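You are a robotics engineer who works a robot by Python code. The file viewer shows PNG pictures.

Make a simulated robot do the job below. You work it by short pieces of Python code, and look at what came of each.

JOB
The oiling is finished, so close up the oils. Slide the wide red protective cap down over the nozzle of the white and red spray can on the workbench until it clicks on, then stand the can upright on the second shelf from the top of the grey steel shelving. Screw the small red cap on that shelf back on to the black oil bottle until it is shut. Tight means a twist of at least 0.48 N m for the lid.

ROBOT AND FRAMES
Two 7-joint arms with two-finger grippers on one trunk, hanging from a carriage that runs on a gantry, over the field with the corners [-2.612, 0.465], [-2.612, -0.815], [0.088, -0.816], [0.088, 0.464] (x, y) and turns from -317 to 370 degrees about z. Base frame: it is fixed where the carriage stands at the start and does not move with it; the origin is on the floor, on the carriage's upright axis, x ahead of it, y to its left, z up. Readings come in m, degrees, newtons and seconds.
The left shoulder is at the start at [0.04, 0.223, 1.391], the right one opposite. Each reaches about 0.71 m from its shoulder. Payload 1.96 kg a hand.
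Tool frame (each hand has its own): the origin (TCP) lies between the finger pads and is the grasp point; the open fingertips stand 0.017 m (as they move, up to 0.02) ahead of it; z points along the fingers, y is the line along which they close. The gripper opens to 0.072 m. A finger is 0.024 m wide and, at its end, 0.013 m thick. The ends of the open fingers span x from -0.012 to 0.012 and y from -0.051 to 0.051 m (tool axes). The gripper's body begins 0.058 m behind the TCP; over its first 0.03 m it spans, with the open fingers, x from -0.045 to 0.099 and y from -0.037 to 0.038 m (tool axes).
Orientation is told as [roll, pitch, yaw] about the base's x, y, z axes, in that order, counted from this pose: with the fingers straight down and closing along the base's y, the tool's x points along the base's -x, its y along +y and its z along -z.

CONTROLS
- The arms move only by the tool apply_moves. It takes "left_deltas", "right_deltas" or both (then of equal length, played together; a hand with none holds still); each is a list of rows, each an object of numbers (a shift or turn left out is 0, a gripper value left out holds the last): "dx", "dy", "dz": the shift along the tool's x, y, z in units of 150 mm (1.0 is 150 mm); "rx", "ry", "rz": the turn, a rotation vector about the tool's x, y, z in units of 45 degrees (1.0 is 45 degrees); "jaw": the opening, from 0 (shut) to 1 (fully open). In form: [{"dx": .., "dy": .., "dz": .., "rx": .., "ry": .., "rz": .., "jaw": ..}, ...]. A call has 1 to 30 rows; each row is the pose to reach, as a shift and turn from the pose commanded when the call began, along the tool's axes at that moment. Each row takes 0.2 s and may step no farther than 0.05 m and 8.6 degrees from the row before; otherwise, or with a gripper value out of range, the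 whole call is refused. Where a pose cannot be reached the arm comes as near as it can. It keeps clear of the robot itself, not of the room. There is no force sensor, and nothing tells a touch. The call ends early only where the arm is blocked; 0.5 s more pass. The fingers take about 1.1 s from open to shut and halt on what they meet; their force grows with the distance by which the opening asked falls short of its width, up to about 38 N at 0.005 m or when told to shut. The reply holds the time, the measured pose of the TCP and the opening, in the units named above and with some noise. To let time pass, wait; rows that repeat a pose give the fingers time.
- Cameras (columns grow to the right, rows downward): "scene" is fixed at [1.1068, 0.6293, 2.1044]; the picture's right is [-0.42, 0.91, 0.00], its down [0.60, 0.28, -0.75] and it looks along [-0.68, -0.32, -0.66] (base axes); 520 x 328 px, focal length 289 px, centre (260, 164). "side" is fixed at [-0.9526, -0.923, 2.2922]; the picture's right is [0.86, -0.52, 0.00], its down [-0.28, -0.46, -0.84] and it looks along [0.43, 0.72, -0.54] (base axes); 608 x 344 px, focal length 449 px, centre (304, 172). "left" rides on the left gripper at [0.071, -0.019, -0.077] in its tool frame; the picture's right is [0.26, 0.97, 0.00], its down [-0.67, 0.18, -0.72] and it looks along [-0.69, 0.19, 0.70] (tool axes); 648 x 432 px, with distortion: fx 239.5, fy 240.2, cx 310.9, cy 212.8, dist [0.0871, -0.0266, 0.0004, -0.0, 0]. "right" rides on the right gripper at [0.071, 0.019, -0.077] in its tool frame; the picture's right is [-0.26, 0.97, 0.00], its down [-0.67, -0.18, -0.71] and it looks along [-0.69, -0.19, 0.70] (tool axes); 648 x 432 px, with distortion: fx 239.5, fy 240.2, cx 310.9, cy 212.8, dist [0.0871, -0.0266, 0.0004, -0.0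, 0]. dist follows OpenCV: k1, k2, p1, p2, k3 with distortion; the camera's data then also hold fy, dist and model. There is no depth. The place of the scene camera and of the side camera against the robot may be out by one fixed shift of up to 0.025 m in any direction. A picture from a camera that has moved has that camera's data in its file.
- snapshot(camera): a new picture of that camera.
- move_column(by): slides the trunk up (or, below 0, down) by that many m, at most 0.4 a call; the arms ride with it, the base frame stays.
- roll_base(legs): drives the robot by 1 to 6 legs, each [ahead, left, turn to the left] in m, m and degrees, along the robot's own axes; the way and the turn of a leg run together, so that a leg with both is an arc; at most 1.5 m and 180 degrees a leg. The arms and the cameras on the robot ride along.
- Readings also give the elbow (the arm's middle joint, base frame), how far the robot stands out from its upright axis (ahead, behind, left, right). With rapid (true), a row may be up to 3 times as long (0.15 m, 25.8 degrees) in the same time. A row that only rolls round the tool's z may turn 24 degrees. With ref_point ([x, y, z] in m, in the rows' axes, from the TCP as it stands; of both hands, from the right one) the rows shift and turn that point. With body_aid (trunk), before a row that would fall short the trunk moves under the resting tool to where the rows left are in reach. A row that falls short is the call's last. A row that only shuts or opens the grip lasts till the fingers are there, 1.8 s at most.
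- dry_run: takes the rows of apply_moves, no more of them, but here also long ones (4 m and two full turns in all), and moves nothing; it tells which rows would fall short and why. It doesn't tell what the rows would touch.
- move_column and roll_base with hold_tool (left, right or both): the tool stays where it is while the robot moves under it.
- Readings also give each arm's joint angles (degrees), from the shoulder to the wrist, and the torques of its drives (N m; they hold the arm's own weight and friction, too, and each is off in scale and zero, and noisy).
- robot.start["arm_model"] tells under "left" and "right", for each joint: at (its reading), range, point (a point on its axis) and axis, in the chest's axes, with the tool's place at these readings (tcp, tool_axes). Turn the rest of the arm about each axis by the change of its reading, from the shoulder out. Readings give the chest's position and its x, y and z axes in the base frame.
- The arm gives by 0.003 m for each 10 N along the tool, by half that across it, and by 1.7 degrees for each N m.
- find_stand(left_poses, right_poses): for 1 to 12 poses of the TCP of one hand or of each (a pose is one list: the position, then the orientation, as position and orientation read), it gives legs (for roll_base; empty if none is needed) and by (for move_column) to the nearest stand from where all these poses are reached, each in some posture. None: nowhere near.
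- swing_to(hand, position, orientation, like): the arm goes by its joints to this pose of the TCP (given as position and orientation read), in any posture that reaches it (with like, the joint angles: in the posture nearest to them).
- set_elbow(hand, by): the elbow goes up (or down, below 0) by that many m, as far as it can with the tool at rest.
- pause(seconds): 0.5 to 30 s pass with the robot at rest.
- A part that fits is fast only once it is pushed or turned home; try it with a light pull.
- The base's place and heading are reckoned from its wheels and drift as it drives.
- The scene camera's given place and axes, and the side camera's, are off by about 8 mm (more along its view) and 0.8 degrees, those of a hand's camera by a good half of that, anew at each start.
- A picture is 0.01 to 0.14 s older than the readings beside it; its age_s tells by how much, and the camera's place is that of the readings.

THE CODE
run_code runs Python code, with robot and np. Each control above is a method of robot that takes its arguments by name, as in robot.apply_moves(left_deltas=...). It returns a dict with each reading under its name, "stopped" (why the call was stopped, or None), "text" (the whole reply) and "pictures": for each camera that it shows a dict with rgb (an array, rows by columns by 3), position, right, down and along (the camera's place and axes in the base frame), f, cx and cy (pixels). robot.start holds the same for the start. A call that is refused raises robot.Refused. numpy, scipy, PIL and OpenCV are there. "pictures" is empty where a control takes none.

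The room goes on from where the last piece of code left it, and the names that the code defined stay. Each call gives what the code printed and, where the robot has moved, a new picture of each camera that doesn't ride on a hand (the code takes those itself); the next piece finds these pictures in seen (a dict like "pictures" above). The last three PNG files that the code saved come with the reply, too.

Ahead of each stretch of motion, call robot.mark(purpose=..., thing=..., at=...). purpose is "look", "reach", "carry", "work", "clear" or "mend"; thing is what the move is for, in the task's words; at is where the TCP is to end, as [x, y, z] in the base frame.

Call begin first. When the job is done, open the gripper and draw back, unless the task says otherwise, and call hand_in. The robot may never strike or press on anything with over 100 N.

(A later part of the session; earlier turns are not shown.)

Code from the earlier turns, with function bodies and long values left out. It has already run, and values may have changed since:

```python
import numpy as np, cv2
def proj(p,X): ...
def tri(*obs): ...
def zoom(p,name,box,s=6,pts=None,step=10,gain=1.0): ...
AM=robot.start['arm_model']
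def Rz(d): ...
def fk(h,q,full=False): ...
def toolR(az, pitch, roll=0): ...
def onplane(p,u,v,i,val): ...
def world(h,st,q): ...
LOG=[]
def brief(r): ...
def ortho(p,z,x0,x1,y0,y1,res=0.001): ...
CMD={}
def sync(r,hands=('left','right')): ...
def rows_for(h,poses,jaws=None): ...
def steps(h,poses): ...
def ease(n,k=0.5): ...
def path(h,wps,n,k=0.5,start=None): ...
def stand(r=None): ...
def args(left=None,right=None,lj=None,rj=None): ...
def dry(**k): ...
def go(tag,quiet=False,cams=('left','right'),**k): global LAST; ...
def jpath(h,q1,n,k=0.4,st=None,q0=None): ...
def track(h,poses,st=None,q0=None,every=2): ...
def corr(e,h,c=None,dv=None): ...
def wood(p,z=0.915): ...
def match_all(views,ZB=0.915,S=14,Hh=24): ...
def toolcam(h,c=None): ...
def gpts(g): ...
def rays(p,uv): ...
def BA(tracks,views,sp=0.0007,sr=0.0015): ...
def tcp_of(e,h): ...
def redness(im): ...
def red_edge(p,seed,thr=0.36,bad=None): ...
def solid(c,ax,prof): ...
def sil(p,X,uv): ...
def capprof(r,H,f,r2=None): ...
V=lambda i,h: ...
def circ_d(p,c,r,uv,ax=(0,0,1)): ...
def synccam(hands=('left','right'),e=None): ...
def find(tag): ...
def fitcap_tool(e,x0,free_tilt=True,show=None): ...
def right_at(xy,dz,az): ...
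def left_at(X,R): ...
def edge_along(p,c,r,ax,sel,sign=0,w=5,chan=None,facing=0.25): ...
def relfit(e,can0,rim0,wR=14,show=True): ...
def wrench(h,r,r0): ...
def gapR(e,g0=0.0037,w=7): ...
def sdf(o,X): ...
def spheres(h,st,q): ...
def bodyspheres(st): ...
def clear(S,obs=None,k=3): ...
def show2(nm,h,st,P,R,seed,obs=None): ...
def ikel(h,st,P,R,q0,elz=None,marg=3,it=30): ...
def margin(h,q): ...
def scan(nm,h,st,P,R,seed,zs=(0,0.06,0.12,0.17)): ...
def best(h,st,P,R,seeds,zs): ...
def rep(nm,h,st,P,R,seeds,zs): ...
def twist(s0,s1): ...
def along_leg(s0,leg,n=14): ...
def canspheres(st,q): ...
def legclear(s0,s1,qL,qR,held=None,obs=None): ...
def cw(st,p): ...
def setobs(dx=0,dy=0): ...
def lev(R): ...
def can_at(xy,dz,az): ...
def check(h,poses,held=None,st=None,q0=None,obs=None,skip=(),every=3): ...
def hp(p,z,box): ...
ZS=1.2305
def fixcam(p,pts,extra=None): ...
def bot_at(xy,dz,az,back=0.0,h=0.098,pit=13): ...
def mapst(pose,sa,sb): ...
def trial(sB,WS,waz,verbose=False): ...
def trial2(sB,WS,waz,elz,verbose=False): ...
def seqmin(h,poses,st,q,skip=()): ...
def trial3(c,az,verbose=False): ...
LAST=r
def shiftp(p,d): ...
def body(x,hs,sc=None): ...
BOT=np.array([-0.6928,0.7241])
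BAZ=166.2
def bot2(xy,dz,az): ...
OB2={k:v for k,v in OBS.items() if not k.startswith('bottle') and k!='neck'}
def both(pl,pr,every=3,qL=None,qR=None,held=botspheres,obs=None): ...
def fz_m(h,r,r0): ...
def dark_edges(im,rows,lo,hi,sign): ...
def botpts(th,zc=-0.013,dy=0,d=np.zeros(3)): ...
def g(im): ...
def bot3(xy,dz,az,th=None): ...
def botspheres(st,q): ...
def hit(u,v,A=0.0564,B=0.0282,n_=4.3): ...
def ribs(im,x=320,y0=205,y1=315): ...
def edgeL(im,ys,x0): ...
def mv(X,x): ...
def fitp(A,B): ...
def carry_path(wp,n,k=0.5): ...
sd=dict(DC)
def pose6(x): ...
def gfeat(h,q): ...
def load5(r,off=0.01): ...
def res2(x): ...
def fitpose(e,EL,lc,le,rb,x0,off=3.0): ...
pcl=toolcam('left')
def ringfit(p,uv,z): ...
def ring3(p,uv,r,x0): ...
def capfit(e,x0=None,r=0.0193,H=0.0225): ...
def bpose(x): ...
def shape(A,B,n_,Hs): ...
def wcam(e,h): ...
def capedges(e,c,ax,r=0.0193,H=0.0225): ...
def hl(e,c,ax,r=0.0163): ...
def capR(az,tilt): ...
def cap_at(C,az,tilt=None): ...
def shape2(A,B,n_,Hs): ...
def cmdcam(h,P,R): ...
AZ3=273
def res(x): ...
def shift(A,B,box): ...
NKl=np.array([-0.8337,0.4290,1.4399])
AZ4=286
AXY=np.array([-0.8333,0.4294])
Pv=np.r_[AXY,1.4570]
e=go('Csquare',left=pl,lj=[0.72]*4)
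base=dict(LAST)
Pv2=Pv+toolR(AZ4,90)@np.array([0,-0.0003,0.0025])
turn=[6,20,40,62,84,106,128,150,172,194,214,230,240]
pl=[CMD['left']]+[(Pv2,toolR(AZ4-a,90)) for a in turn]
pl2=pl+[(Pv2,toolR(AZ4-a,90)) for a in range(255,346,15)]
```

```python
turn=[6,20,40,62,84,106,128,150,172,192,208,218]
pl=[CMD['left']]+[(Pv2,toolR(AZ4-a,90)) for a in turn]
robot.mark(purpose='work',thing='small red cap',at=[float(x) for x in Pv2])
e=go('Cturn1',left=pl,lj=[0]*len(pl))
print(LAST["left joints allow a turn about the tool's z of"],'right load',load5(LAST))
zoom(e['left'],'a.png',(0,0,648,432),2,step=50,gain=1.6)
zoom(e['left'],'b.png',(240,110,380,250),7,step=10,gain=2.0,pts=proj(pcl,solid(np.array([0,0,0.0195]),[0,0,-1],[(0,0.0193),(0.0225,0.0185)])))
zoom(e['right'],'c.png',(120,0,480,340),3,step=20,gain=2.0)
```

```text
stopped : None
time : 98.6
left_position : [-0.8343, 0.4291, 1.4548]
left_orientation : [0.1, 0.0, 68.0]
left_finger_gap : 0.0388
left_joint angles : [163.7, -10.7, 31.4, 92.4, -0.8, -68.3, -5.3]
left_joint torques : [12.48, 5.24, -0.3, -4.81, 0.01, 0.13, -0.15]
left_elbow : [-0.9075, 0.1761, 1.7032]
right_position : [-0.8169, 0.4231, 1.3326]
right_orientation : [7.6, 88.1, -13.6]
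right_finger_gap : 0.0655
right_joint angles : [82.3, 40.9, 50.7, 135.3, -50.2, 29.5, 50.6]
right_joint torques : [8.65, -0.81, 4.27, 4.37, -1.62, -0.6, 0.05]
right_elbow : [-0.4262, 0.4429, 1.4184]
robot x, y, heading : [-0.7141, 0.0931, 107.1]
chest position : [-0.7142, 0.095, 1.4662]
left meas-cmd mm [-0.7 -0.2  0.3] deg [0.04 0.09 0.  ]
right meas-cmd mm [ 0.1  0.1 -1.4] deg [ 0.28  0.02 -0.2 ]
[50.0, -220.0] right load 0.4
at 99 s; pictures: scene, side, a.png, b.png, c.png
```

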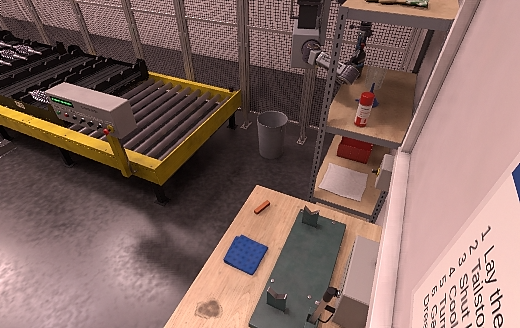

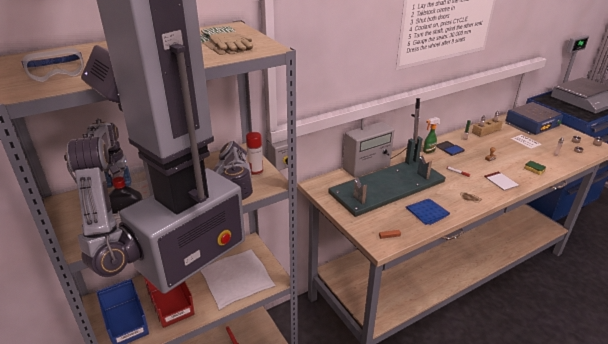

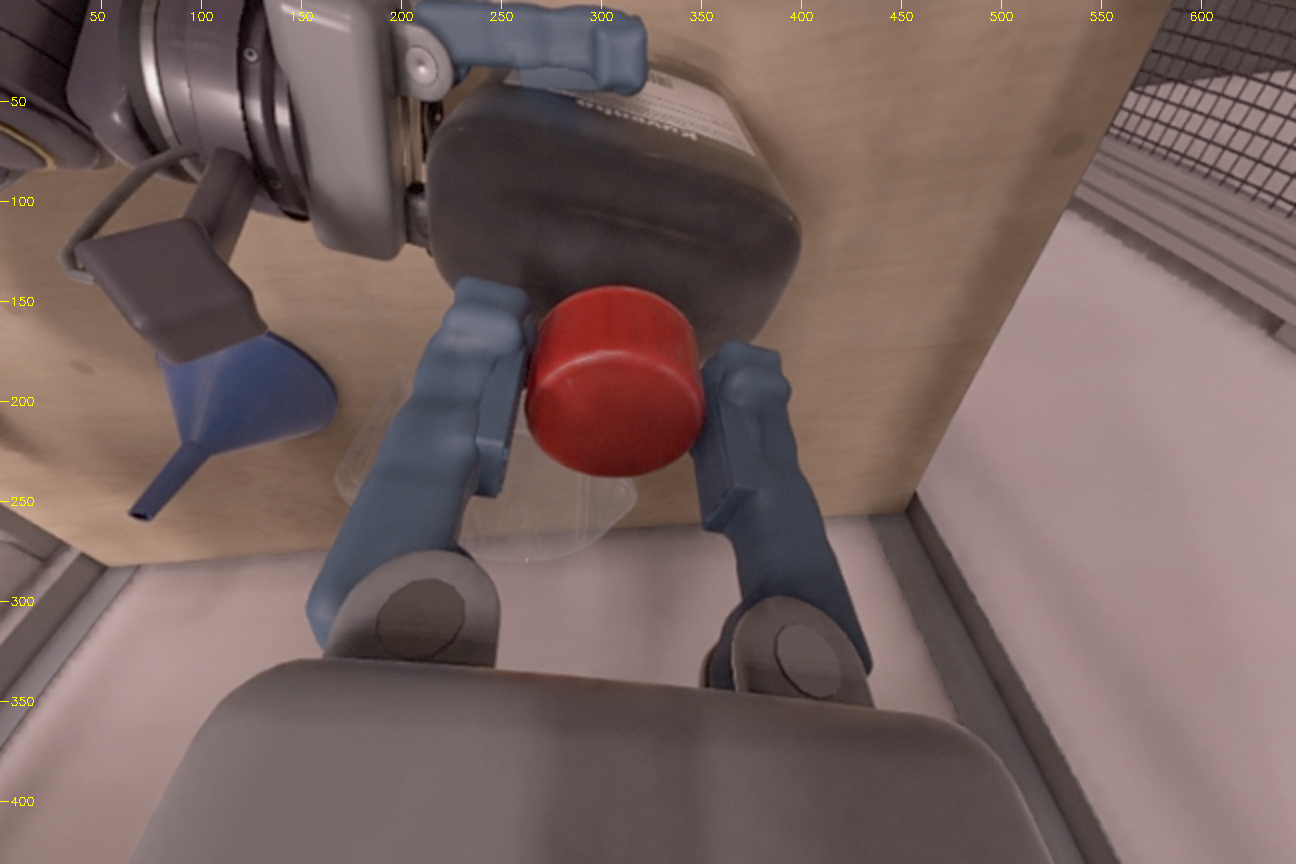

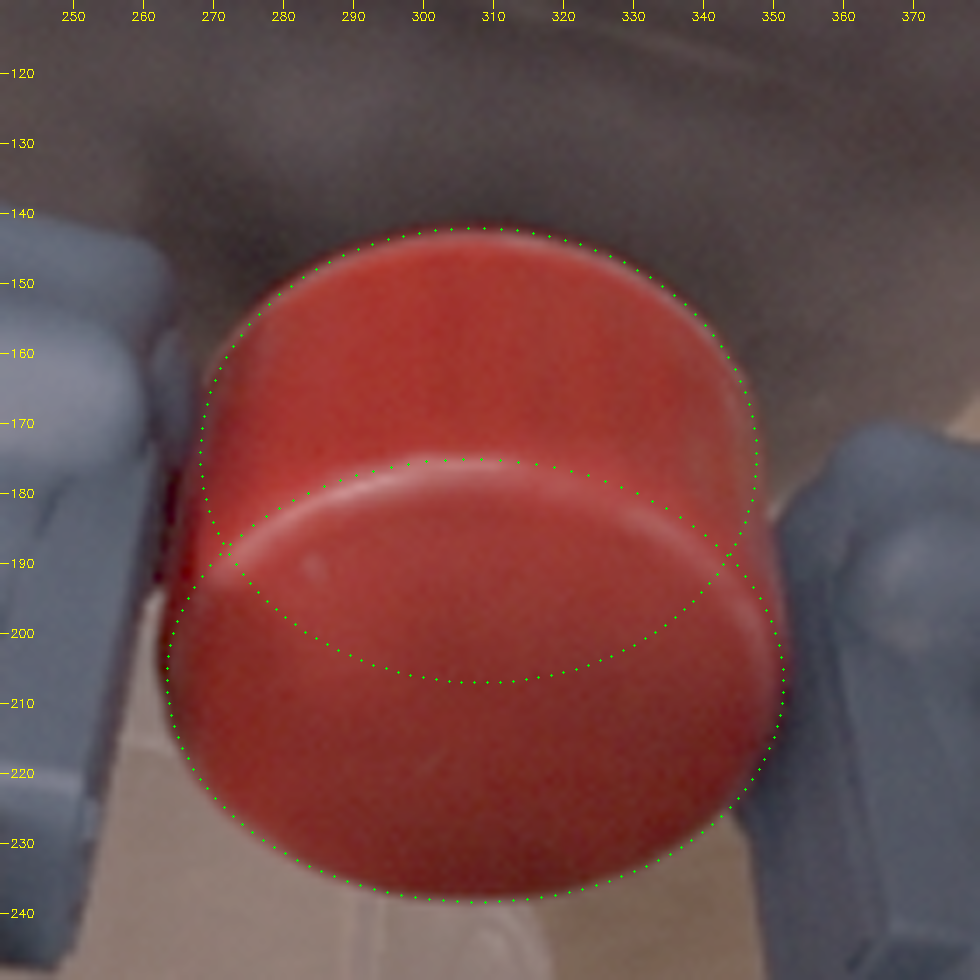

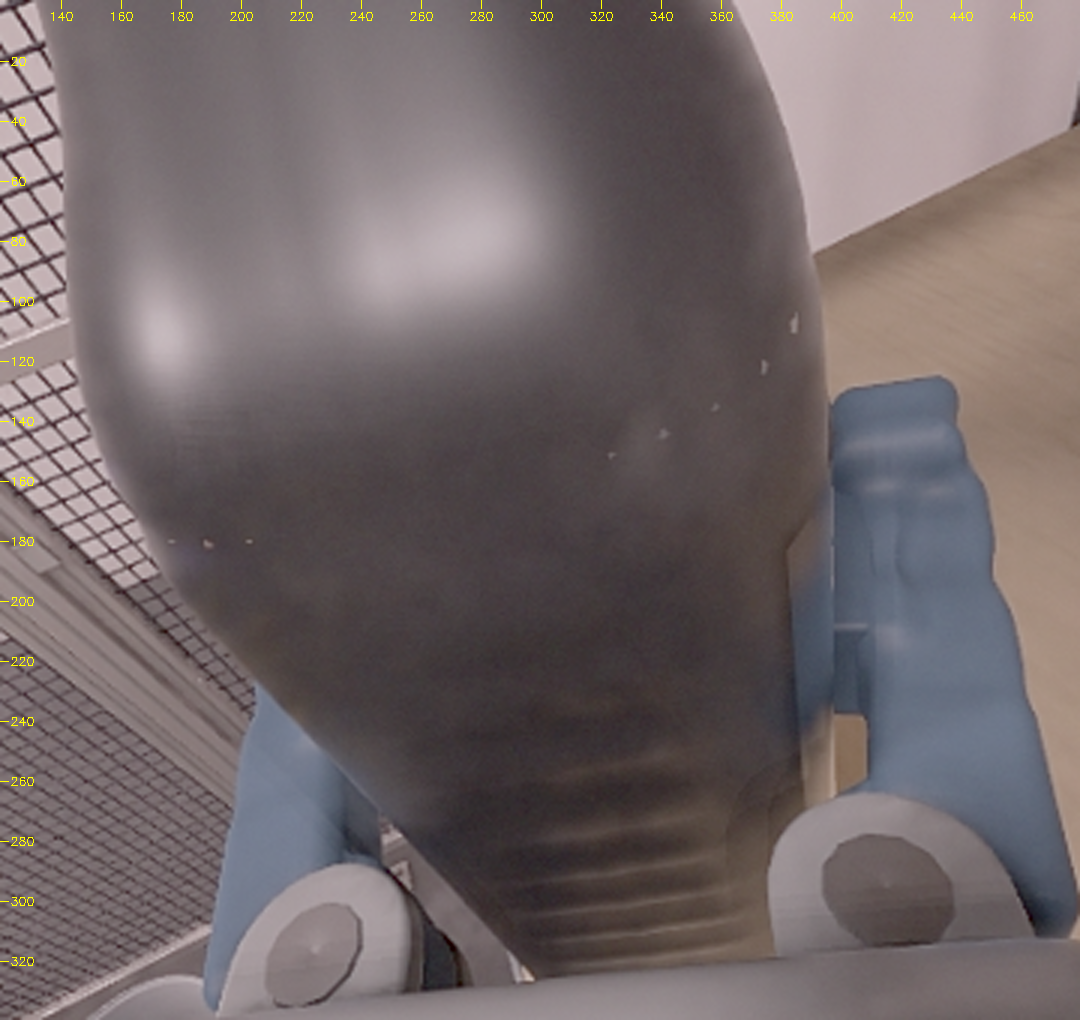

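```python
TA=218
def screw_to(a1,n):
    global TA
    Pz=Pv2-[0,0,0.0005+(a1-218)*1.0e-5]
    ang=TA+(a1-TA)*np.arange(1,n+1)/n
    P0=CMD['left'][0]
    pl=[(P0+(Pz-P0)*(i+1)/n,toolR(AZ4-a,90)) for i,a in enumerate(ang)]
    txt=robot.dry_run(**args(left=pl))['text']
    if 'every row is in reach' not in txt: print(txt);return None
    e=go('Cturn',left=pl,quiet=True);TA=a1
    r=LAST;yaw=(AZ4-a1-r['left_orientation'][2]+180)%360-180
    print(a1,'z',r['left_position'][2],'lag',round(-yaw,1),'gap',r['left_finger_gap'],'q',r['left_joint angles'],'tq',r['left_joint torques'],'R',r['right_joint torques'],r["left joints allow a turn about the tool's z of"])
    return e
for a1 in (250,282,314,346):
    e_=screw_to(a1,4)
    if e_ is None: break
    e=e_
    if LAST['stopped'] or abs(LAST['left_joint torques'][6]+0.11)>0.17: break
zoom(e['left'],'a.png',(0,0,648,432),2,step=50,gain=1.6)
zoom(e['left'],'b.png',(240,110,380,250),7,step=10,gain=2.0,pts=proj(pcl,solid(np.array([0,0,0.0195]),[0,0,-1],[(0,0.0193),(0.0225,0.0185)])))
```

```text
left meas-cmd mm [-0.6 -0.1  0.7] deg [-0.   0.   0.6]
right meas-cmd mm [ 0.2 -0.  -1.4] deg [ 0.22  0.03 -0.4 ]
250 z 1.4544 lag 0.6 gap 0.0388 q [164.9, -13.3, 26.4, 92.1, -12.6, -68.0, -29.8] tq [11.35, 4.19, -0.33, -4.45, -0.31, 0.05, -0.59] R [8.73, -0.99, 4.67, 4.51, -1.63, -0.54, -0.04] [20.0, -250.0]
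at 100 s; pictures: scene, side, a.png, b.png
```

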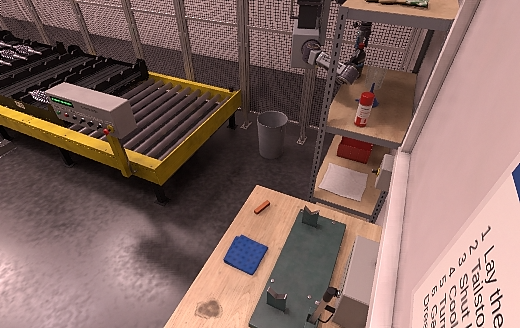

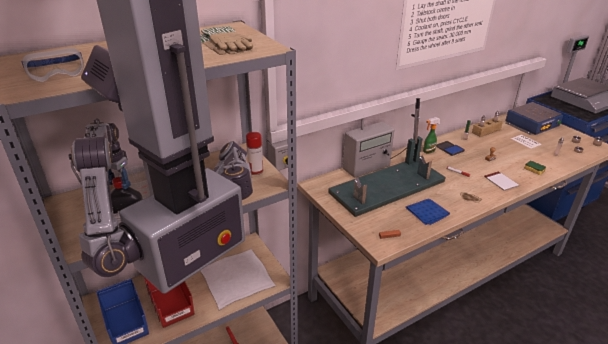

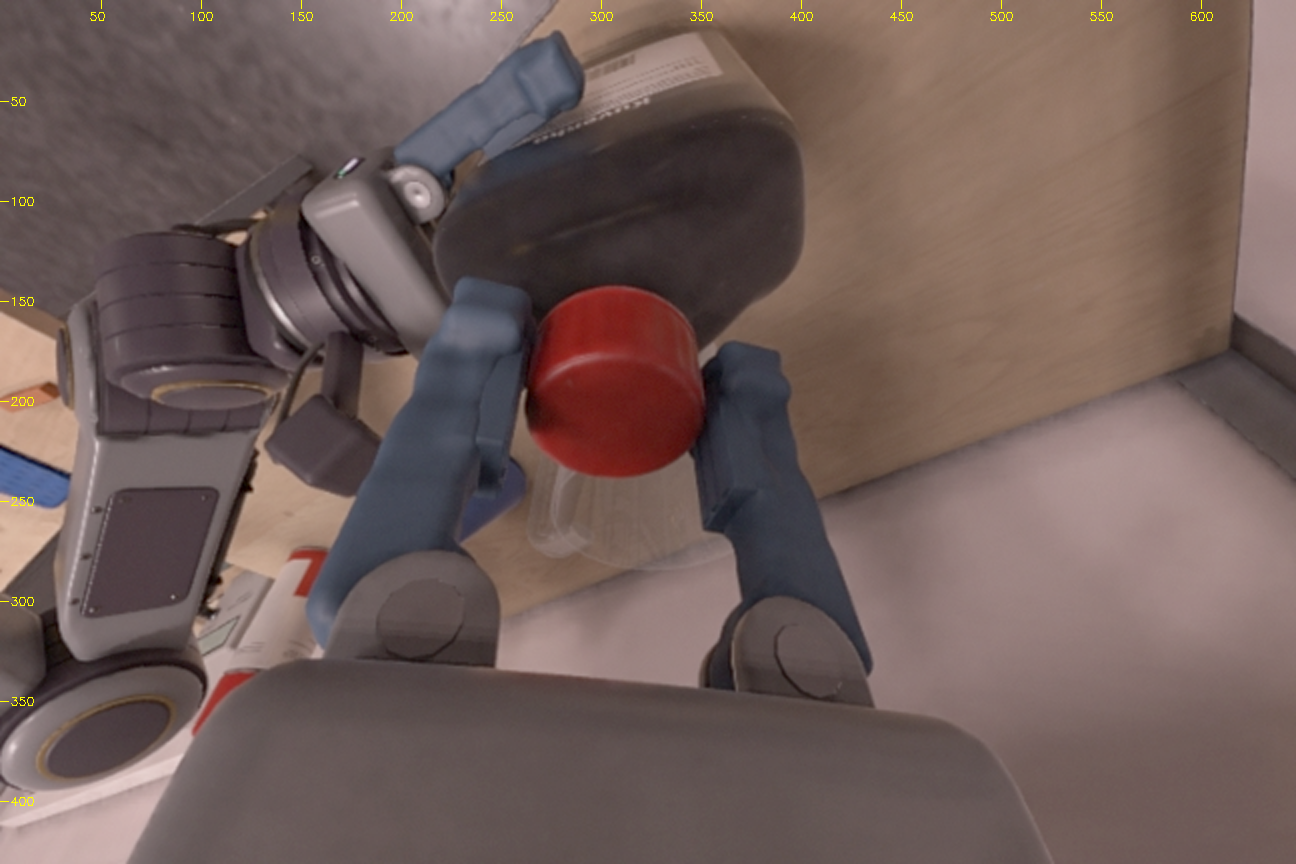

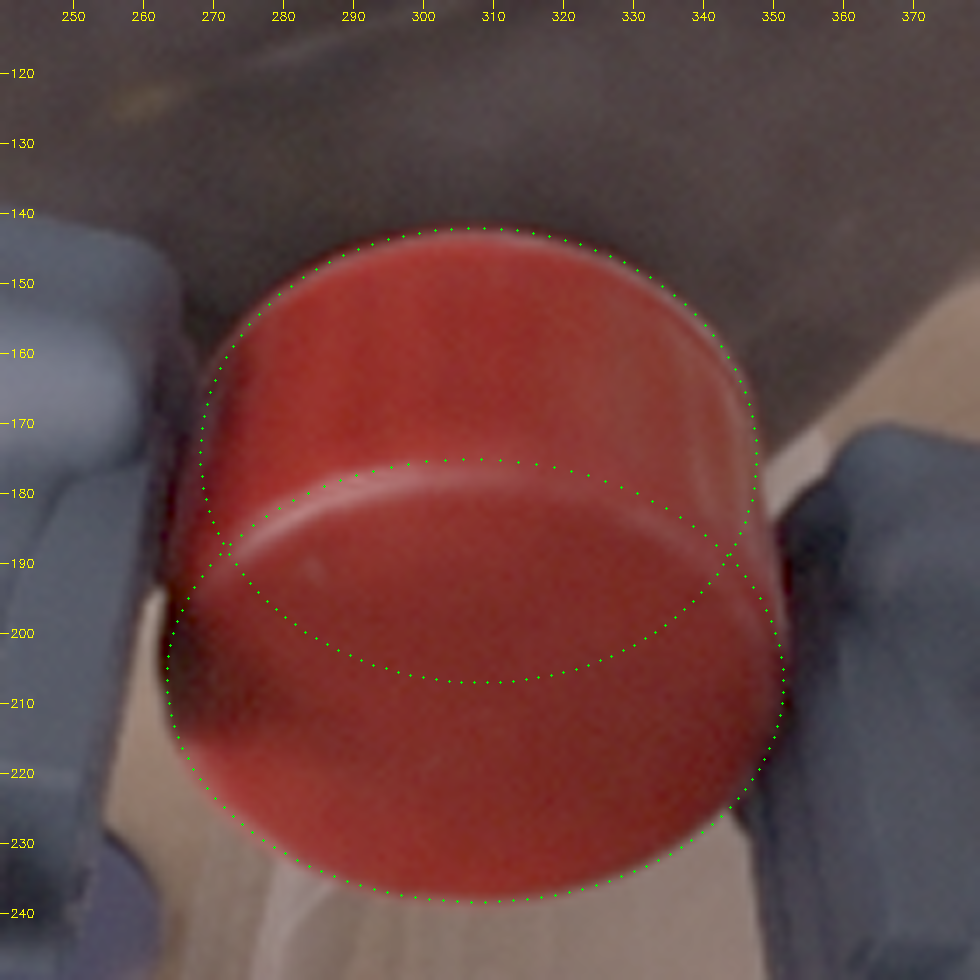

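```python
print('free J7',[ (x['tag'],x['r']['left_joint torques'][6]) for x in LOG[-16:]])
e=screw_to(259,2)
zoom(e['left'],'a.png',(0,0,648,432),2,step=50,gain=1.6)
zoom(e['left'],'b.png',(240,110,380,250),7,step=10,gain=2.0,pts=proj(pcl,solid(np.array([0,0,0.0195]),[0,0,-1],[(0,0.0193),(0.0225,0.0185)])))
zoom(e['right'],'c.png',(120,0,480,340),3,step=20,gain=2.0)
```

```text
free J7 [('Blift2', -0.14), ('Bws', -0.03), ('Bcorner', -0.09), ('Bright', -0.1), ('Cnear', -0.13), ('Cover', -0.06), ('Cback', -0.08), ('Bsettle', -0.07), ('Bgrip2', -0.11), ('Cover2', -0.06), ('Cdown', -0.09), ('Cdown', -0.06), ('Cdown', -0.02), ('Csquare', -0.14), ('Cturn1', -0.15), ('Cturn', -0.59)]
left meas-cmd mm [0.2 0.7 0.1] deg [0.04 0.13 0.9 ]
right meas-cmd mm [ 0.3  0.3 -1.4] deg [ 0.21  0.04 -0.9 ]
259 z 1.4537 lag 0.9 gap 0.0388 q [164.9, -14.1, 25.1, 91.7, -15.8, -68.0, -36.5] tq [10.18, 4.73, 0.31, -4.47, -0.75, 0.1, -0.96] R [9.05, -1.07, 4.85, 4.53, -1.6, -0.75, -0.04] [10.0, -260.0]
at 101 s; pictures: scene, side, a.png, b.png, c.png
```

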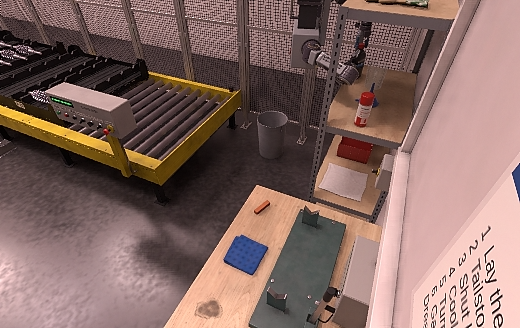

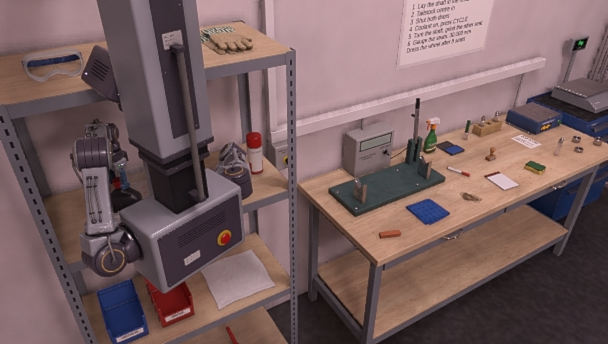

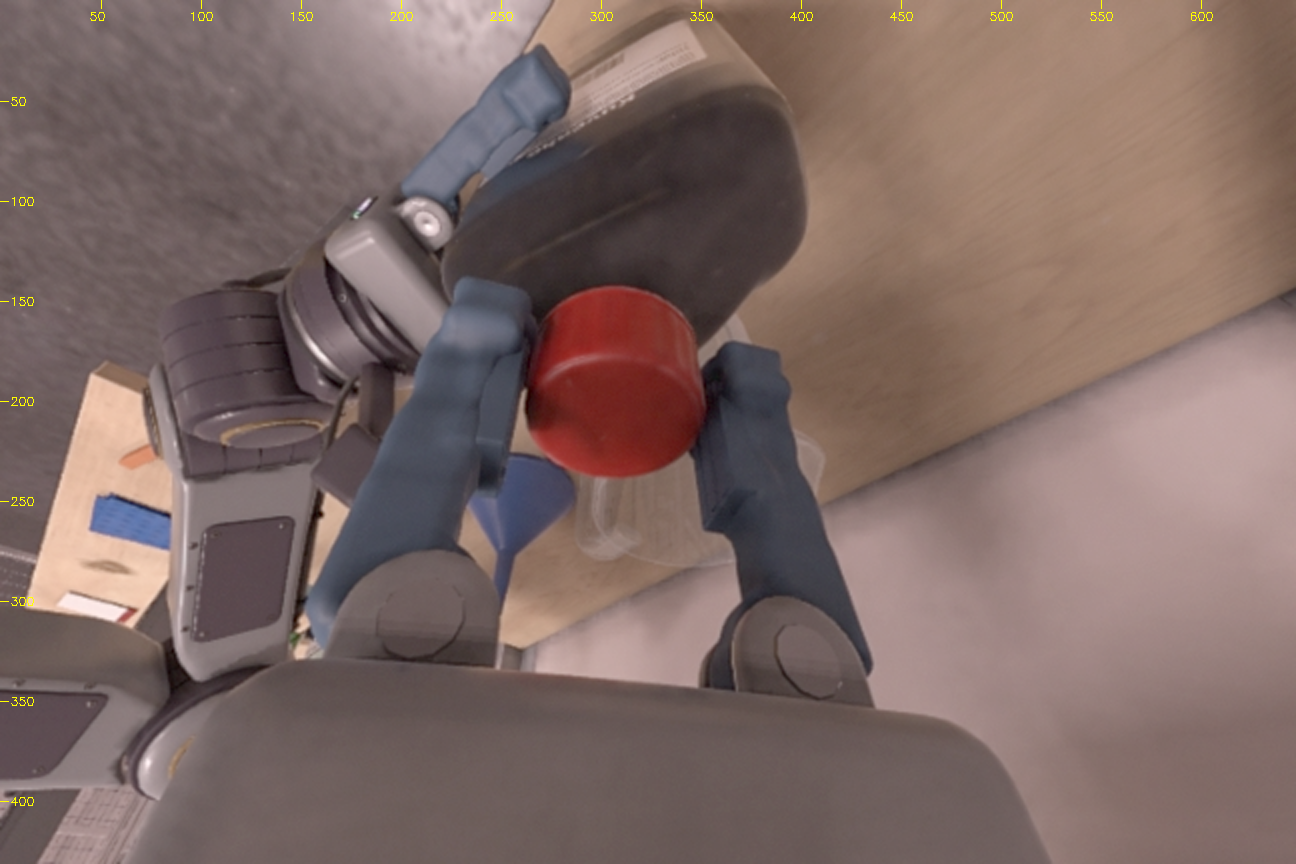

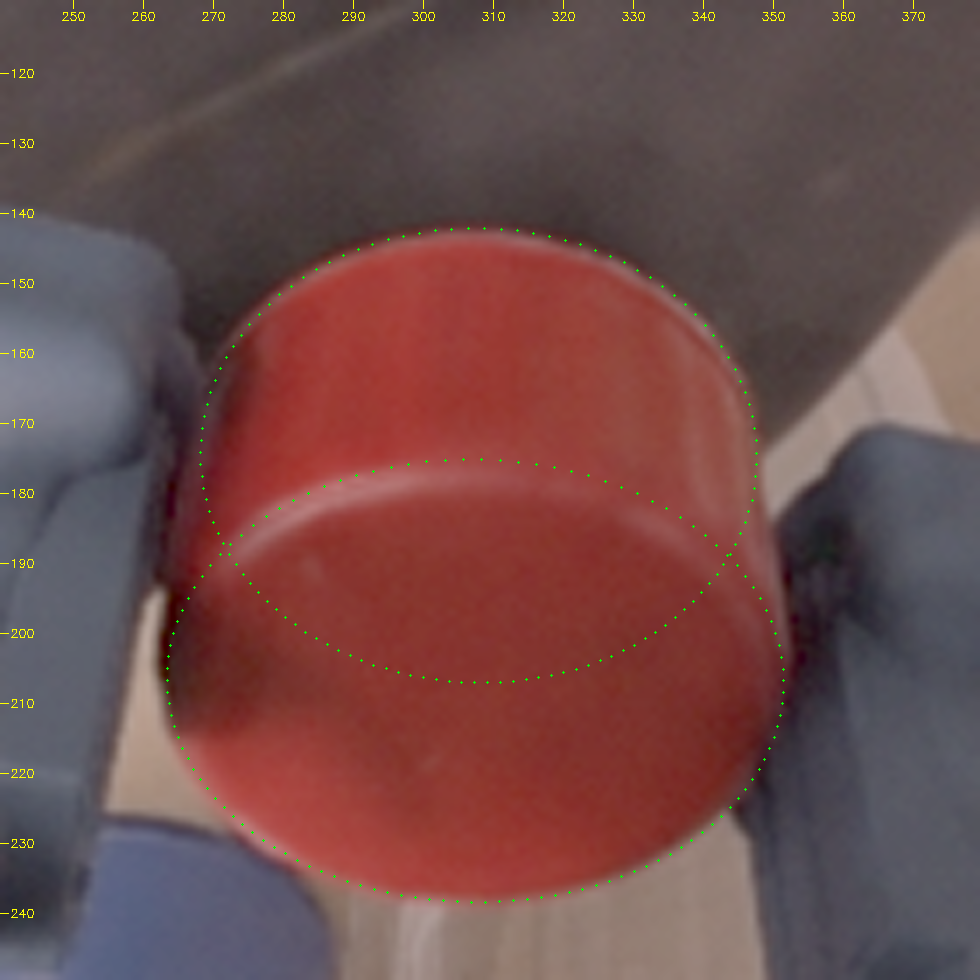

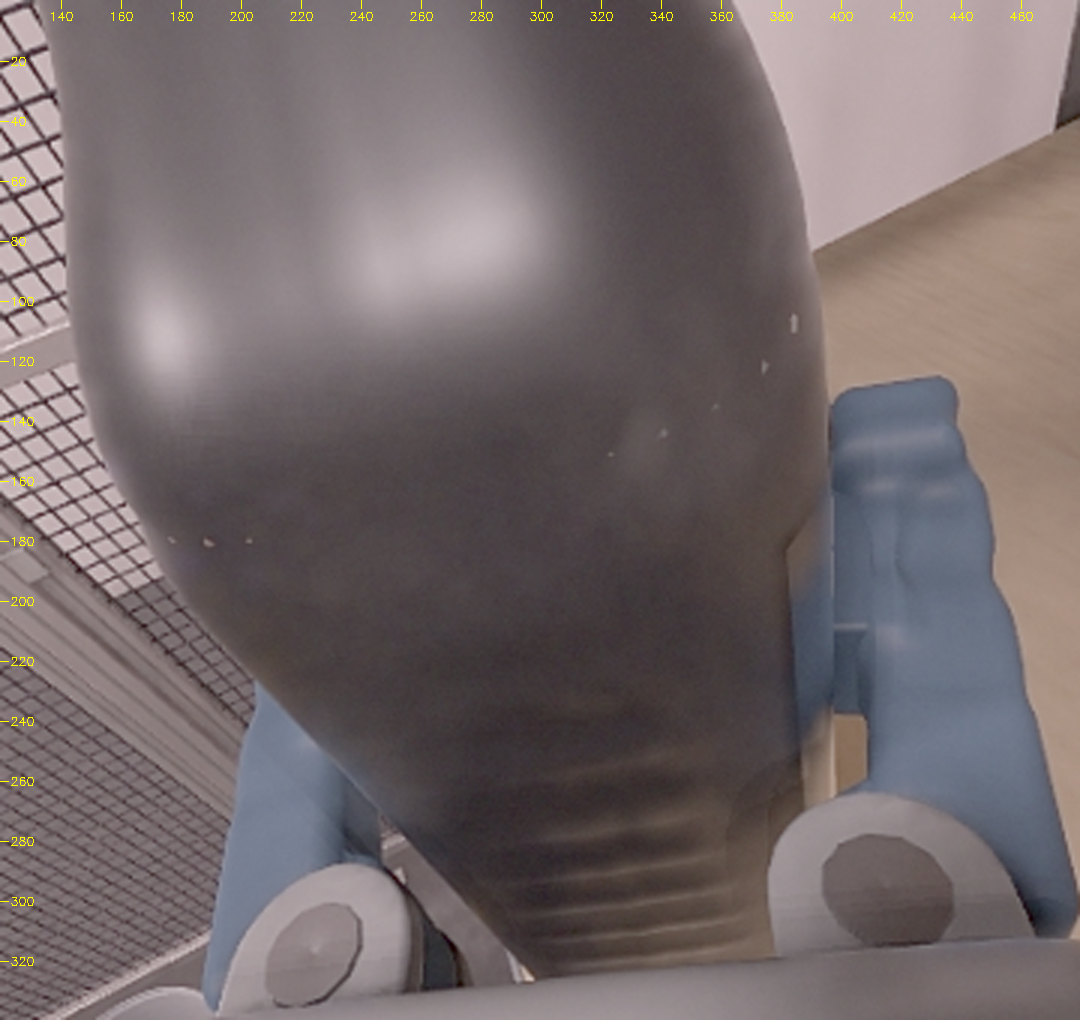

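```python
pA=wcam(find('Cturn1'),'left');pB=wcam(find('Blift2'),'right');pC=wcam(e,'left');pD=wcam(find('B'),'right')
print(tri((pA,318,248),(pB,174,206)),tri((pA,318,248),(pC,412,229)))
for p_,uv_ in((pA,(318,248)),(pB,(174,206)),(pC,(412,229)),(pD,(180,176))): print(onplane(p_,*uv_,2,ZS+0.15))
X=solid(np.array([-0.752,0.567,ZS]),[0,0,1],[(0,0.05),(0.149,0.057)])
zoom(pA,'a.png',(140,160,360,300),6,step=20,gain=1.2,pts=proj(pA,X))
zoom(pD,'b.png',(100,150,320,320),6,step=20,gain=1.2,pts=proj(pD,X))
```

```text
(array([-0.82802996,  0.56913281,  1.37428203]), [0.0009, 0.0009]) (array([-0.82730437,  0.56590707,  1.37876441]), [0.0024, 0.0024])
[-0.828  0.56   1.38 ]
[-0.82   0.575  1.38 ]
[-0.827  0.567  1.38 ]
[-0.819  0.577  1.38 ]
at 101 s; pictures: a.png, b.png
```

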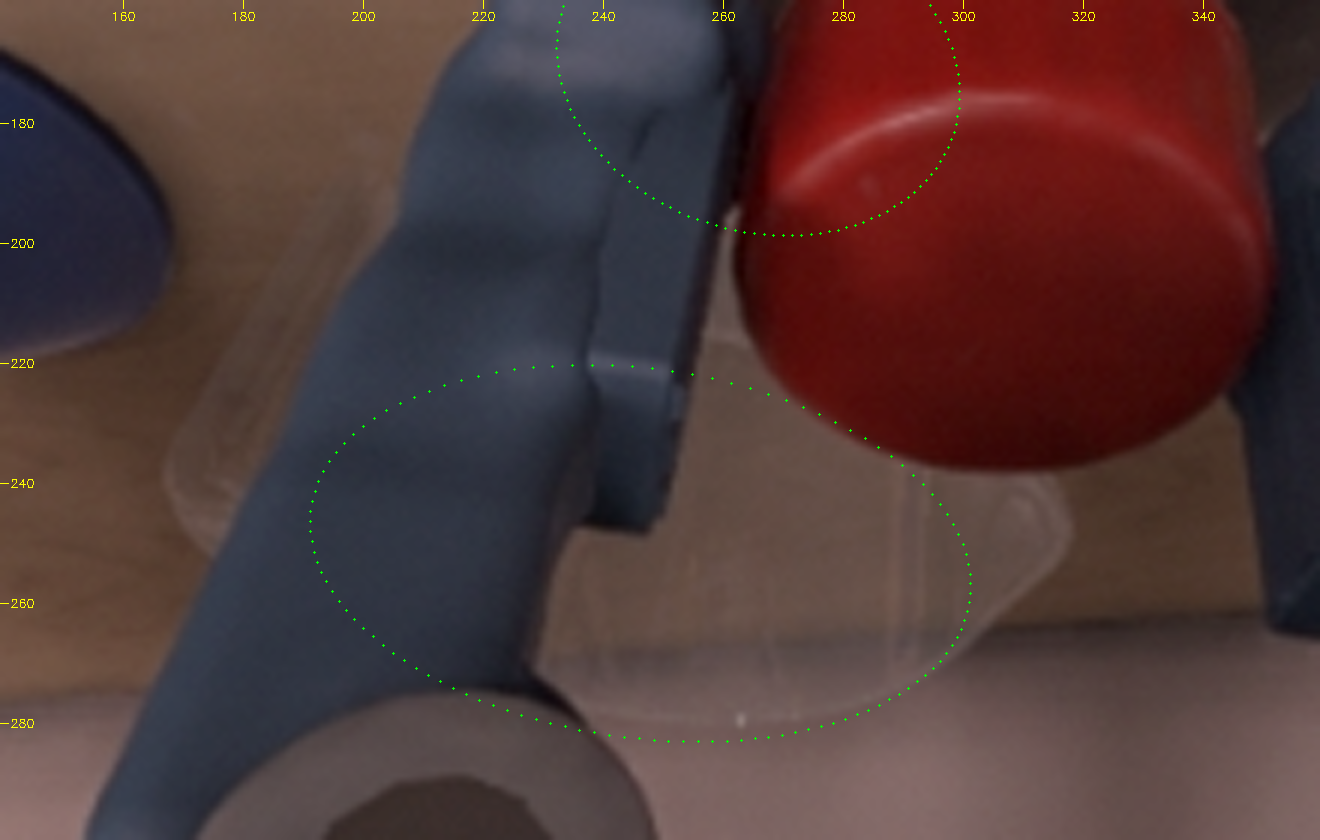

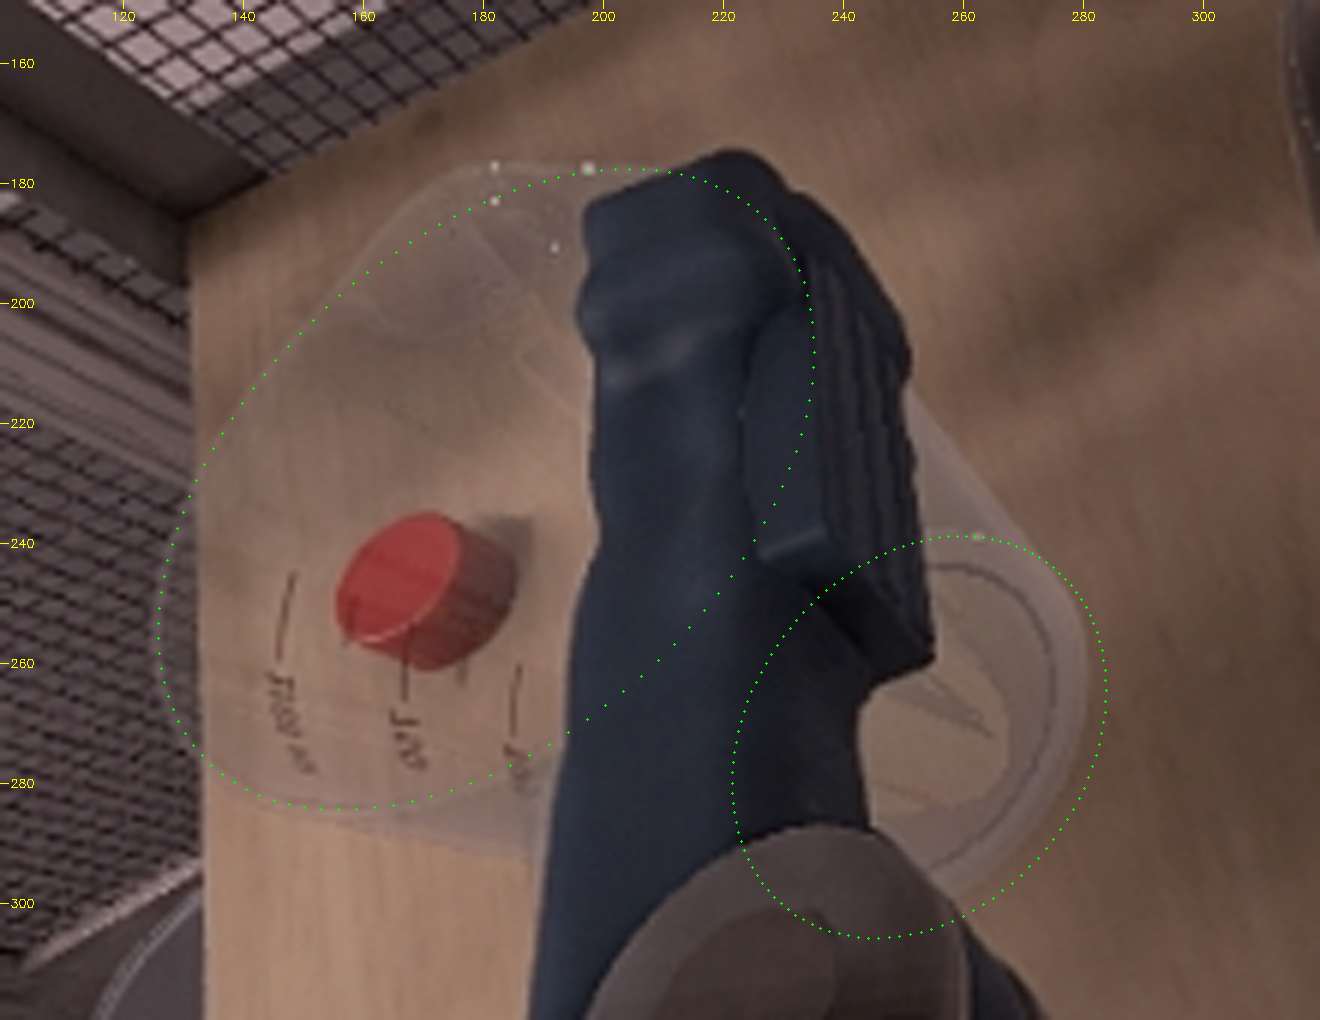

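```python
OB3=dict(OB2);OB3['jug']=('cyl',[-0.753,0.565],0.059,ZS,1.383);OB3['jugspout']=('cyl',[-0.815,0.568],0.014,ZS,1.383);OB3['jughandle']=('cyl',np.array([-0.68,0.55]),0.02,ZS,1.383)
Pl,Rl=CMD['left'];azl=AZ4-259
out=Rl[:,0]
pl=[(Pl,Rl)]+path('left',[(Pl+0.045*out+[0,0,0.010],toolR(azl+2,90)),([-0.915,0.365,1.468],toolR(45,90)),([-0.945,0.27,1.465],toolR(75,90))],12,0.6)
Pr,Rr=CMD['right'];dB=np.r_[np.cos(np.radians(159)),np.sin(np.radians(159)),0]
PCG=np.r_[Pr[:2]+0.0185*dB[:2],1.4478];RCG=toolR(159,10,180)
up=path('right',[(Pr-0.003*dB+[0,0,0.03],toolR(159,3,180)),(Pr-0.001*dB+[0,0,0.085],toolR(159,8,180)),(PCG-0.008*dB-[0,0,0.004],RCG),(PCG,RCG)],9,0.6)
pr=[(Pr,Rr)]*4+up
print(len(pl),len(pr))
qL,qR=both(pl,pr,1,held=None,obs=OB3)
lj=[0.85]*len(pl);rj=[0,0,0,1]+[1]*9
dry(left=pl,right=pr,lj=lj,rj=rj)
HC=PCG[2]-ZS
def hang(st,q):
    P,R=fk('right',q);P=Rz(st[2])@P+[st[0],st[1],st[3]];R=Rz(st[2])@R;d=R[:,2]*[1,1,0];d/=np.linalg.norm(d);c=P-[0,0,HC];v=np.array([d[1],-d[0],0])
    return [(c+d*u+[0,0,z],.029,'held') for u in(-.03,0,.03) for z in(.028,.08,.135)]+[(c+d*u+v*w+[0,0,z],.014,'held') for u in(-.042,.042) for w in(-.013,.013) for z in(.014,.06,.1,.14)]
wp=[[*PCG[:2],0,159,1],[PCG[0]-0.003,PCG[1]+0.002,0.018,159,2],[-0.875,0.47,0.03,155,1],[-0.91,0.55,0.032,152,1],[-0.905,0.635,0.032,154,1],[-0.85,0.705,0.032,160,1],[-0.76,0.726,0.03,165,1],[BOT[0]-0.006,BOT[1],0.02,BAZ,1],[*BOT,0.007,BAZ,2],[*BOT,-0.001,BAZ,3]]
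W=carry_path(wp,26,0.6)
pc_=[(np.r_[w[:2],ZS+HC+w[2]],toolR(w[3],10,180)) for w in W]
both([pl[-1]]*len(pc_),pc_,2,qL=qL,qR=qR,held=hang,obs=OB3)
```

```text
13 13
0 L [165 -14  25  92 -16 -68 -37] (0.048, 'topbeam', 'fore') R [ 82  41  51 135 -50  30  51] (0.044, 'jug', 'finger') (0.051, 'finger', 'cam') 
1 L [167 -13  23  94 -16 -68 -38] (0.044, 'topbeam', 'fore') R [ 82  41  51 135 -50  30  51] (0.044, 'jug', 'finger') (0.066, 'finger', 'cam') 
2 L [169 -11  21  97 -17 -68 -40] (0.042, 'topbeam', 'fore') R [ 82  41  51 135 -50  30  51] (0.044, 'jug', 'finger') (0.085, 'finger', 'cam') 
3 L [169  -8  21 101 -13 -67 -42] (0.05, 'topbeam', 'fore') R [ 82  41  51 135 -50  30  51] (0.044, 'jug', 'finger') (0.091, 'finger', 'finger') ERR
4 L [169  -3  24 106  -1 -67 -46] (0.058, 'topbeam', 'fore') R [ 84  41  51 137 -49  31  52] (0.044, 'jug', 'finger') (0.084, 'finger', 'finger') ERR
5 L [169   5  33 109  21 -66 -52] (0.058, 'topbeam', 'fore') R [ 87  42  51 139 -47  33  54] (0.043, 'jug', 'finger') (0.087, 'finger', 'finger') ERR
6 L [169  14  42 112  40 -64 -55] (0.06, 'topbeam', 'fore') R [ 91  43  52 141 -43  35  59] (0.043, 'jug', 'finger') (0.094, 'finger', 'finger') ERR
7 L [169  19  47 116  50 -62 -53] (0.066, 'topbeam', 'wrist') R [ 99  44  53 142 -35  39  68] (0.043, 'jug', 'finger') (0.094, 'finger', 'finger') 
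8 L [169  25  51 120  56 -61 -49] (0.072, 'topbeam', 'wrist') R [108  45  53 143 -26  41  81] (0.043, 'jug', 'finger') (0.1, 'finger', 'finger') ERR
9 L [169  29  55 123  61 -61 -44] (0.078, 'upFL', 'finger') R [117  44  54 143 -15  41  95] (0.05, 'jug', 'finger') (0.107, 'finger', 'finger') ERR
10 L [169  32  58 126  65 -61 -39] (0.085, 'upFL', 'wrist') R [124  42  55 143  -7  40 107] (0.064, 'jug', 'finger') (0.107, 'finger', 'finger') 
11 L [169  35  61 129  67 -61 -35] (0.091, 'upFL', 'wrist') R [128  40  56 142  -3  39 114] (0.071, 'jug', 'finger') (0.113, 'finger', 'finger') 
12 L [169  37  63 130  68 -62 -32] (0.097, 'upFL', 'wrist') R [128  39  57 140  -2  39 116] (0.075, 'jug', 'finger') (0.119, 'finger', 'finger') 
left 13 max step [0.0208 5.985 ]
right 13 max step [0.0182 1.6401]
every row is in reach
0 L [169  37  63 130  68 -62 -32] (0.097, 'upFL', 'wrist') R [130  39  57 140  -1  38 118] (0.067, 'jug', 'held') (0.116, 'hand', 'finger') 
2 L [169  37  63 130  68 -62 -32] (0.097, 'upFL', 'wrist') R [133  38  58 139   2  36 123] (0.067, 'jug', 'held') (0.109, 'hand', 'finger') 
4 L [169  37  63 130  68 -62 -32] (0.097, 'upFL', 'wrist') R [133  32  60 131   5  36 129] (0.059, 'jug', 'held') (0.113, 'hand', 'finger') 
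6 L [169  37  63 130  68 -62 -32] (0.097, 'upFL', 'wrist') R [130  26  60 120   6  33 130] (0.05, 'jug', 'held') (0.135, 'hand', 'hand') 
8 L [169  37  63 130  68 -62 -32] (0.097, 'upFL', 'wrist') R [126  22  59 108   4  27 128] (0.035, 'jugspout', 'held') (0.16, 'hand', 'wrist') 
10 L [169  37  63 130  68 -62 -32] (0.097, 'upFL', 'wrist') R [122  21  57  95  -1  16 123] (0.025, 'jugspout', 'held') (0.208, 'hand', 'wrist') 
12 L [169  37  63 130  68 -62 -32] (0.097, 'upFL', 'wrist') R [117  20  56  79  -6   2 121] (0.047, 'jugspout', 'held') (0.263, 'hand', 'wrist') 
14 L [169  37  63 130  68 -62 -32] (0.097, 'upFL', 'wrist') R [112  22  54  65 -12 -15 118] (0.056, 'jug', 'held') (0.326, 'finger', 'upper') 
16 L [169  37  63 130  68 -62 -32] (0.097, 'upFL', 'wrist') R [110  27  54  59 -17 -27 117] (0.053, 'wall', 'finger') (0.329, 'finger', 'upper') 
18 L [169  37  63 130  68 -62 -32] (0.097, 'upFL', 'wrist') R [109  33  54  57 -20 -36 116] (0.044, 'wall', 'finger') (0.329, 'finger', 'upper') 
20 L [169  37  63 130  68 -62 -32] (0.097, 'upFL', 'wrist') R [110  40  53  59 -23 -42 115] (0.046, 'wall', 'finger') (0.329, 'finger', 'upper') 
22 L [169  37  63 130  68 -62 -32] (0.097, 'upFL', 'wrist') R [109  43  52  60 -24 -43 114] (0.046, 'wall', 'finger') (0.329, 'finger', 'upper') 
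24 L [169  37  63 130  68 -62 -32] (0.097, 'upFL', 'wrist') R [107  43  52  60 -25 -43 113] (0.046, 'wall', 'finger') (0.329, 'finger', 'upper') 
25 L [169  37  63 130  68 -62 -32] (0.097, 'upFL', 'wrist') R [107  43  52  60 -25 -43 113] (0.046, 'wall', 'finger') (0.329, 'finger', 'upper')
at 101 s; pictures: scene, side
```

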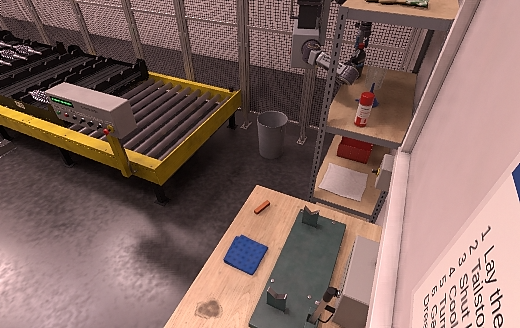

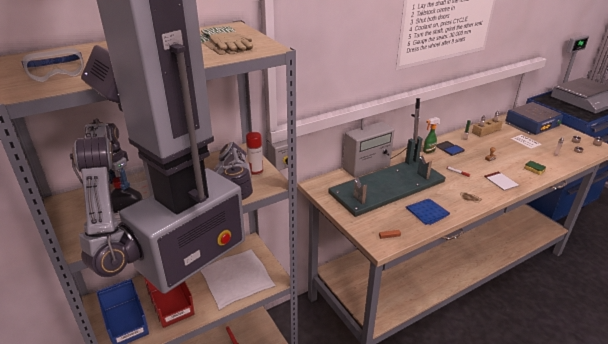

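```python
print(AM['left']['range'],AM['right']['range'])
o2=np.r_[np.cos(np.radians(218)),np.sin(np.radians(218)),0]
pl=[(Pl,Rl)]+path('left',[(Pl+0.04*o2+[0,0,0.009],toolR(azl+20,90)),([-0.905,0.36,1.465],toolR(75,90)),([-0.94,0.28,1.46],toolR(108,90))],13,0.4)
up=path('right',[(Pr-0.004*dB+[0,0,0.025],toolR(159,3,180)),(Pr-0.002*dB+[0,0,0.075],toolR(159,8,180)),(PCG-0.008*dB-[0,0,0.004],RCG),(PCG,RCG)],9,0.6)
pr=[(Pr,Rr)]*5+up
qL,qR=both(pl,pr,1,held=None,obs=OB3)
lj=[0.85]*5+[1]*9;rj=[0,0,0,0,1]+[1]*9
dry(left=pl,right=pr,lj=lj,rj=rj)
cap=np.array([-0.8337,0.4292,1.446])
for P_,R_ in pl[:6]: print((R_.T@(cap-P_)).round(3))
for P_,R_ in up: print(((P_-Pr)@dB).round(4),(P_[2]-ZS).round(3))
```

```text
[[-66.0, 170.0], [-23.0, 147.0], [-147.0, 147.0], [2.0, 144.0], [-84.0, 84.0], [-115.0, 115.0], [-172.0, 172.0]] [[-66.0, 170.0], [-23.0, 147.0], [-147.0, 147.0], [2.0, 144.0], [-84.0, 84.0], [-115.0, 115.0], [-172.0, 172.0]]
0 L [165 -14  25  92 -16 -68 -37] (0.048, 'topbeam', 'fore') R [ 82  41  51 135 -50  30  51] (0.044, 'jug', 'finger') (0.051, 'finger', 'cam') 
1 L [166 -13  25  94 -15 -68 -35] (0.046, 'topbeam', 'fore') R [ 82  41  51 135 -50  30  51] (0.044, 'jug', 'finger') (0.057, 'finger', 'cam') 
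2 L [168 -12  25  96 -13 -68 -32] (0.044, 'topbeam', 'fore') R [ 82  41  51 135 -50  30  51] (0.044, 'jug', 'finger') (0.063, 'finger', 'cam') 
3 L [169 -10  25  98 -11 -67 -28] (0.044, 'topbeam', 'fore') R [ 82  41  51 135 -50  30  51] (0.044, 'jug', 'finger') (0.07, 'finger', 'cam') 
4 L [169  -7  26 101  -5 -67 -26] (0.049, 'topbeam', 'fore') R [ 82  41  51 135 -50  30  51] (0.044, 'jug', 'finger') (0.077, 'finger', 'cam') ERR
5 L [169  -2  30 105   6 -67 -26] (0.053, 'topbeam', 'fore') R [ 84  42  51 137 -49  31  52] (0.043, 'jug', 'finger') (0.082, 'finger', 'finger') ERR
6 L [169   3  36 107  20 -66 -27] (0.054, 'topbeam', 'fore') R [ 87  43  51 139 -47  33  54] (0.043, 'jug', 'finger') (0.077, 'finger', 'finger') ERR
7 L [169   9  41 110  32 -64 -26] (0.057, 'topbeam', 'fore') R [ 92  44  52 141 -42  36  60] (0.043, 'jug', 'finger') (0.071, 'finger', 'finger') ERR
8 L [169  14  45 113  41 -63 -22] (0.064, 'topbeam', 'fore') R [100  44  52 143 -34  39  70] (0.043, 'jug', 'finger') (0.064, 'finger', 'finger') 
9 L [169  19  48 117  48 -62 -17] (0.069, 'topbeam', 'wrist') R [109  45  53 143 -24  41  84] (0.042, 'jug', 'finger') (0.064, 'finger', 'finger') ERR
10 L [169  23  52 120  53 -61 -12] (0.075, 'topbeam', 'wrist') R [118  44  54 143 -14  41  97] (0.051, 'jug', 'finger') (0.066, 'finger', 'finger') ERR
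11 L [169  28  55 124  57 -60  -6] (0.083, 'topbeam', 'wrist') R [124  42  55 143  -7  40 108] (0.065, 'jug', 'finger') (0.067, 'finger', 'finger') 
12 L [169  31  57 127  61 -60  -1] (0.09, 'upFL', 'wrist') R [128  40  56 142  -3  39 114] (0.071, 'jug', 'finger') (0.076, 'finger', 'finger') 
13 L [169  34  60 129  64 -60   3] (0.094, 'upFL', 'wrist') R [128  39  57 140  -2  39 116] (0.075, 'jug', 'finger') (0.085, 'finger', 'finger') 
left 14 max step [0.0177 7.6438]
right 14 max step [0.018  1.8011]
every row is in reach
[ 0.    -0.     0.008]
[-0.008  0.     0.01 ]
[-0.018 -0.     0.013]
[-0.03  -0.003  0.015]
[-0.043 -0.008  0.017]
[-0.056 -0.017  0.018]
-0.0017 0.111
-0.0037 0.123
-0.0039 0.138
-0.0034 0.155
-0.0024 0.173
-0.0 0.19
0.0054 0.206
0.0114 0.214
0.0185 0.217
at 101 s; pictures: scene, side
```

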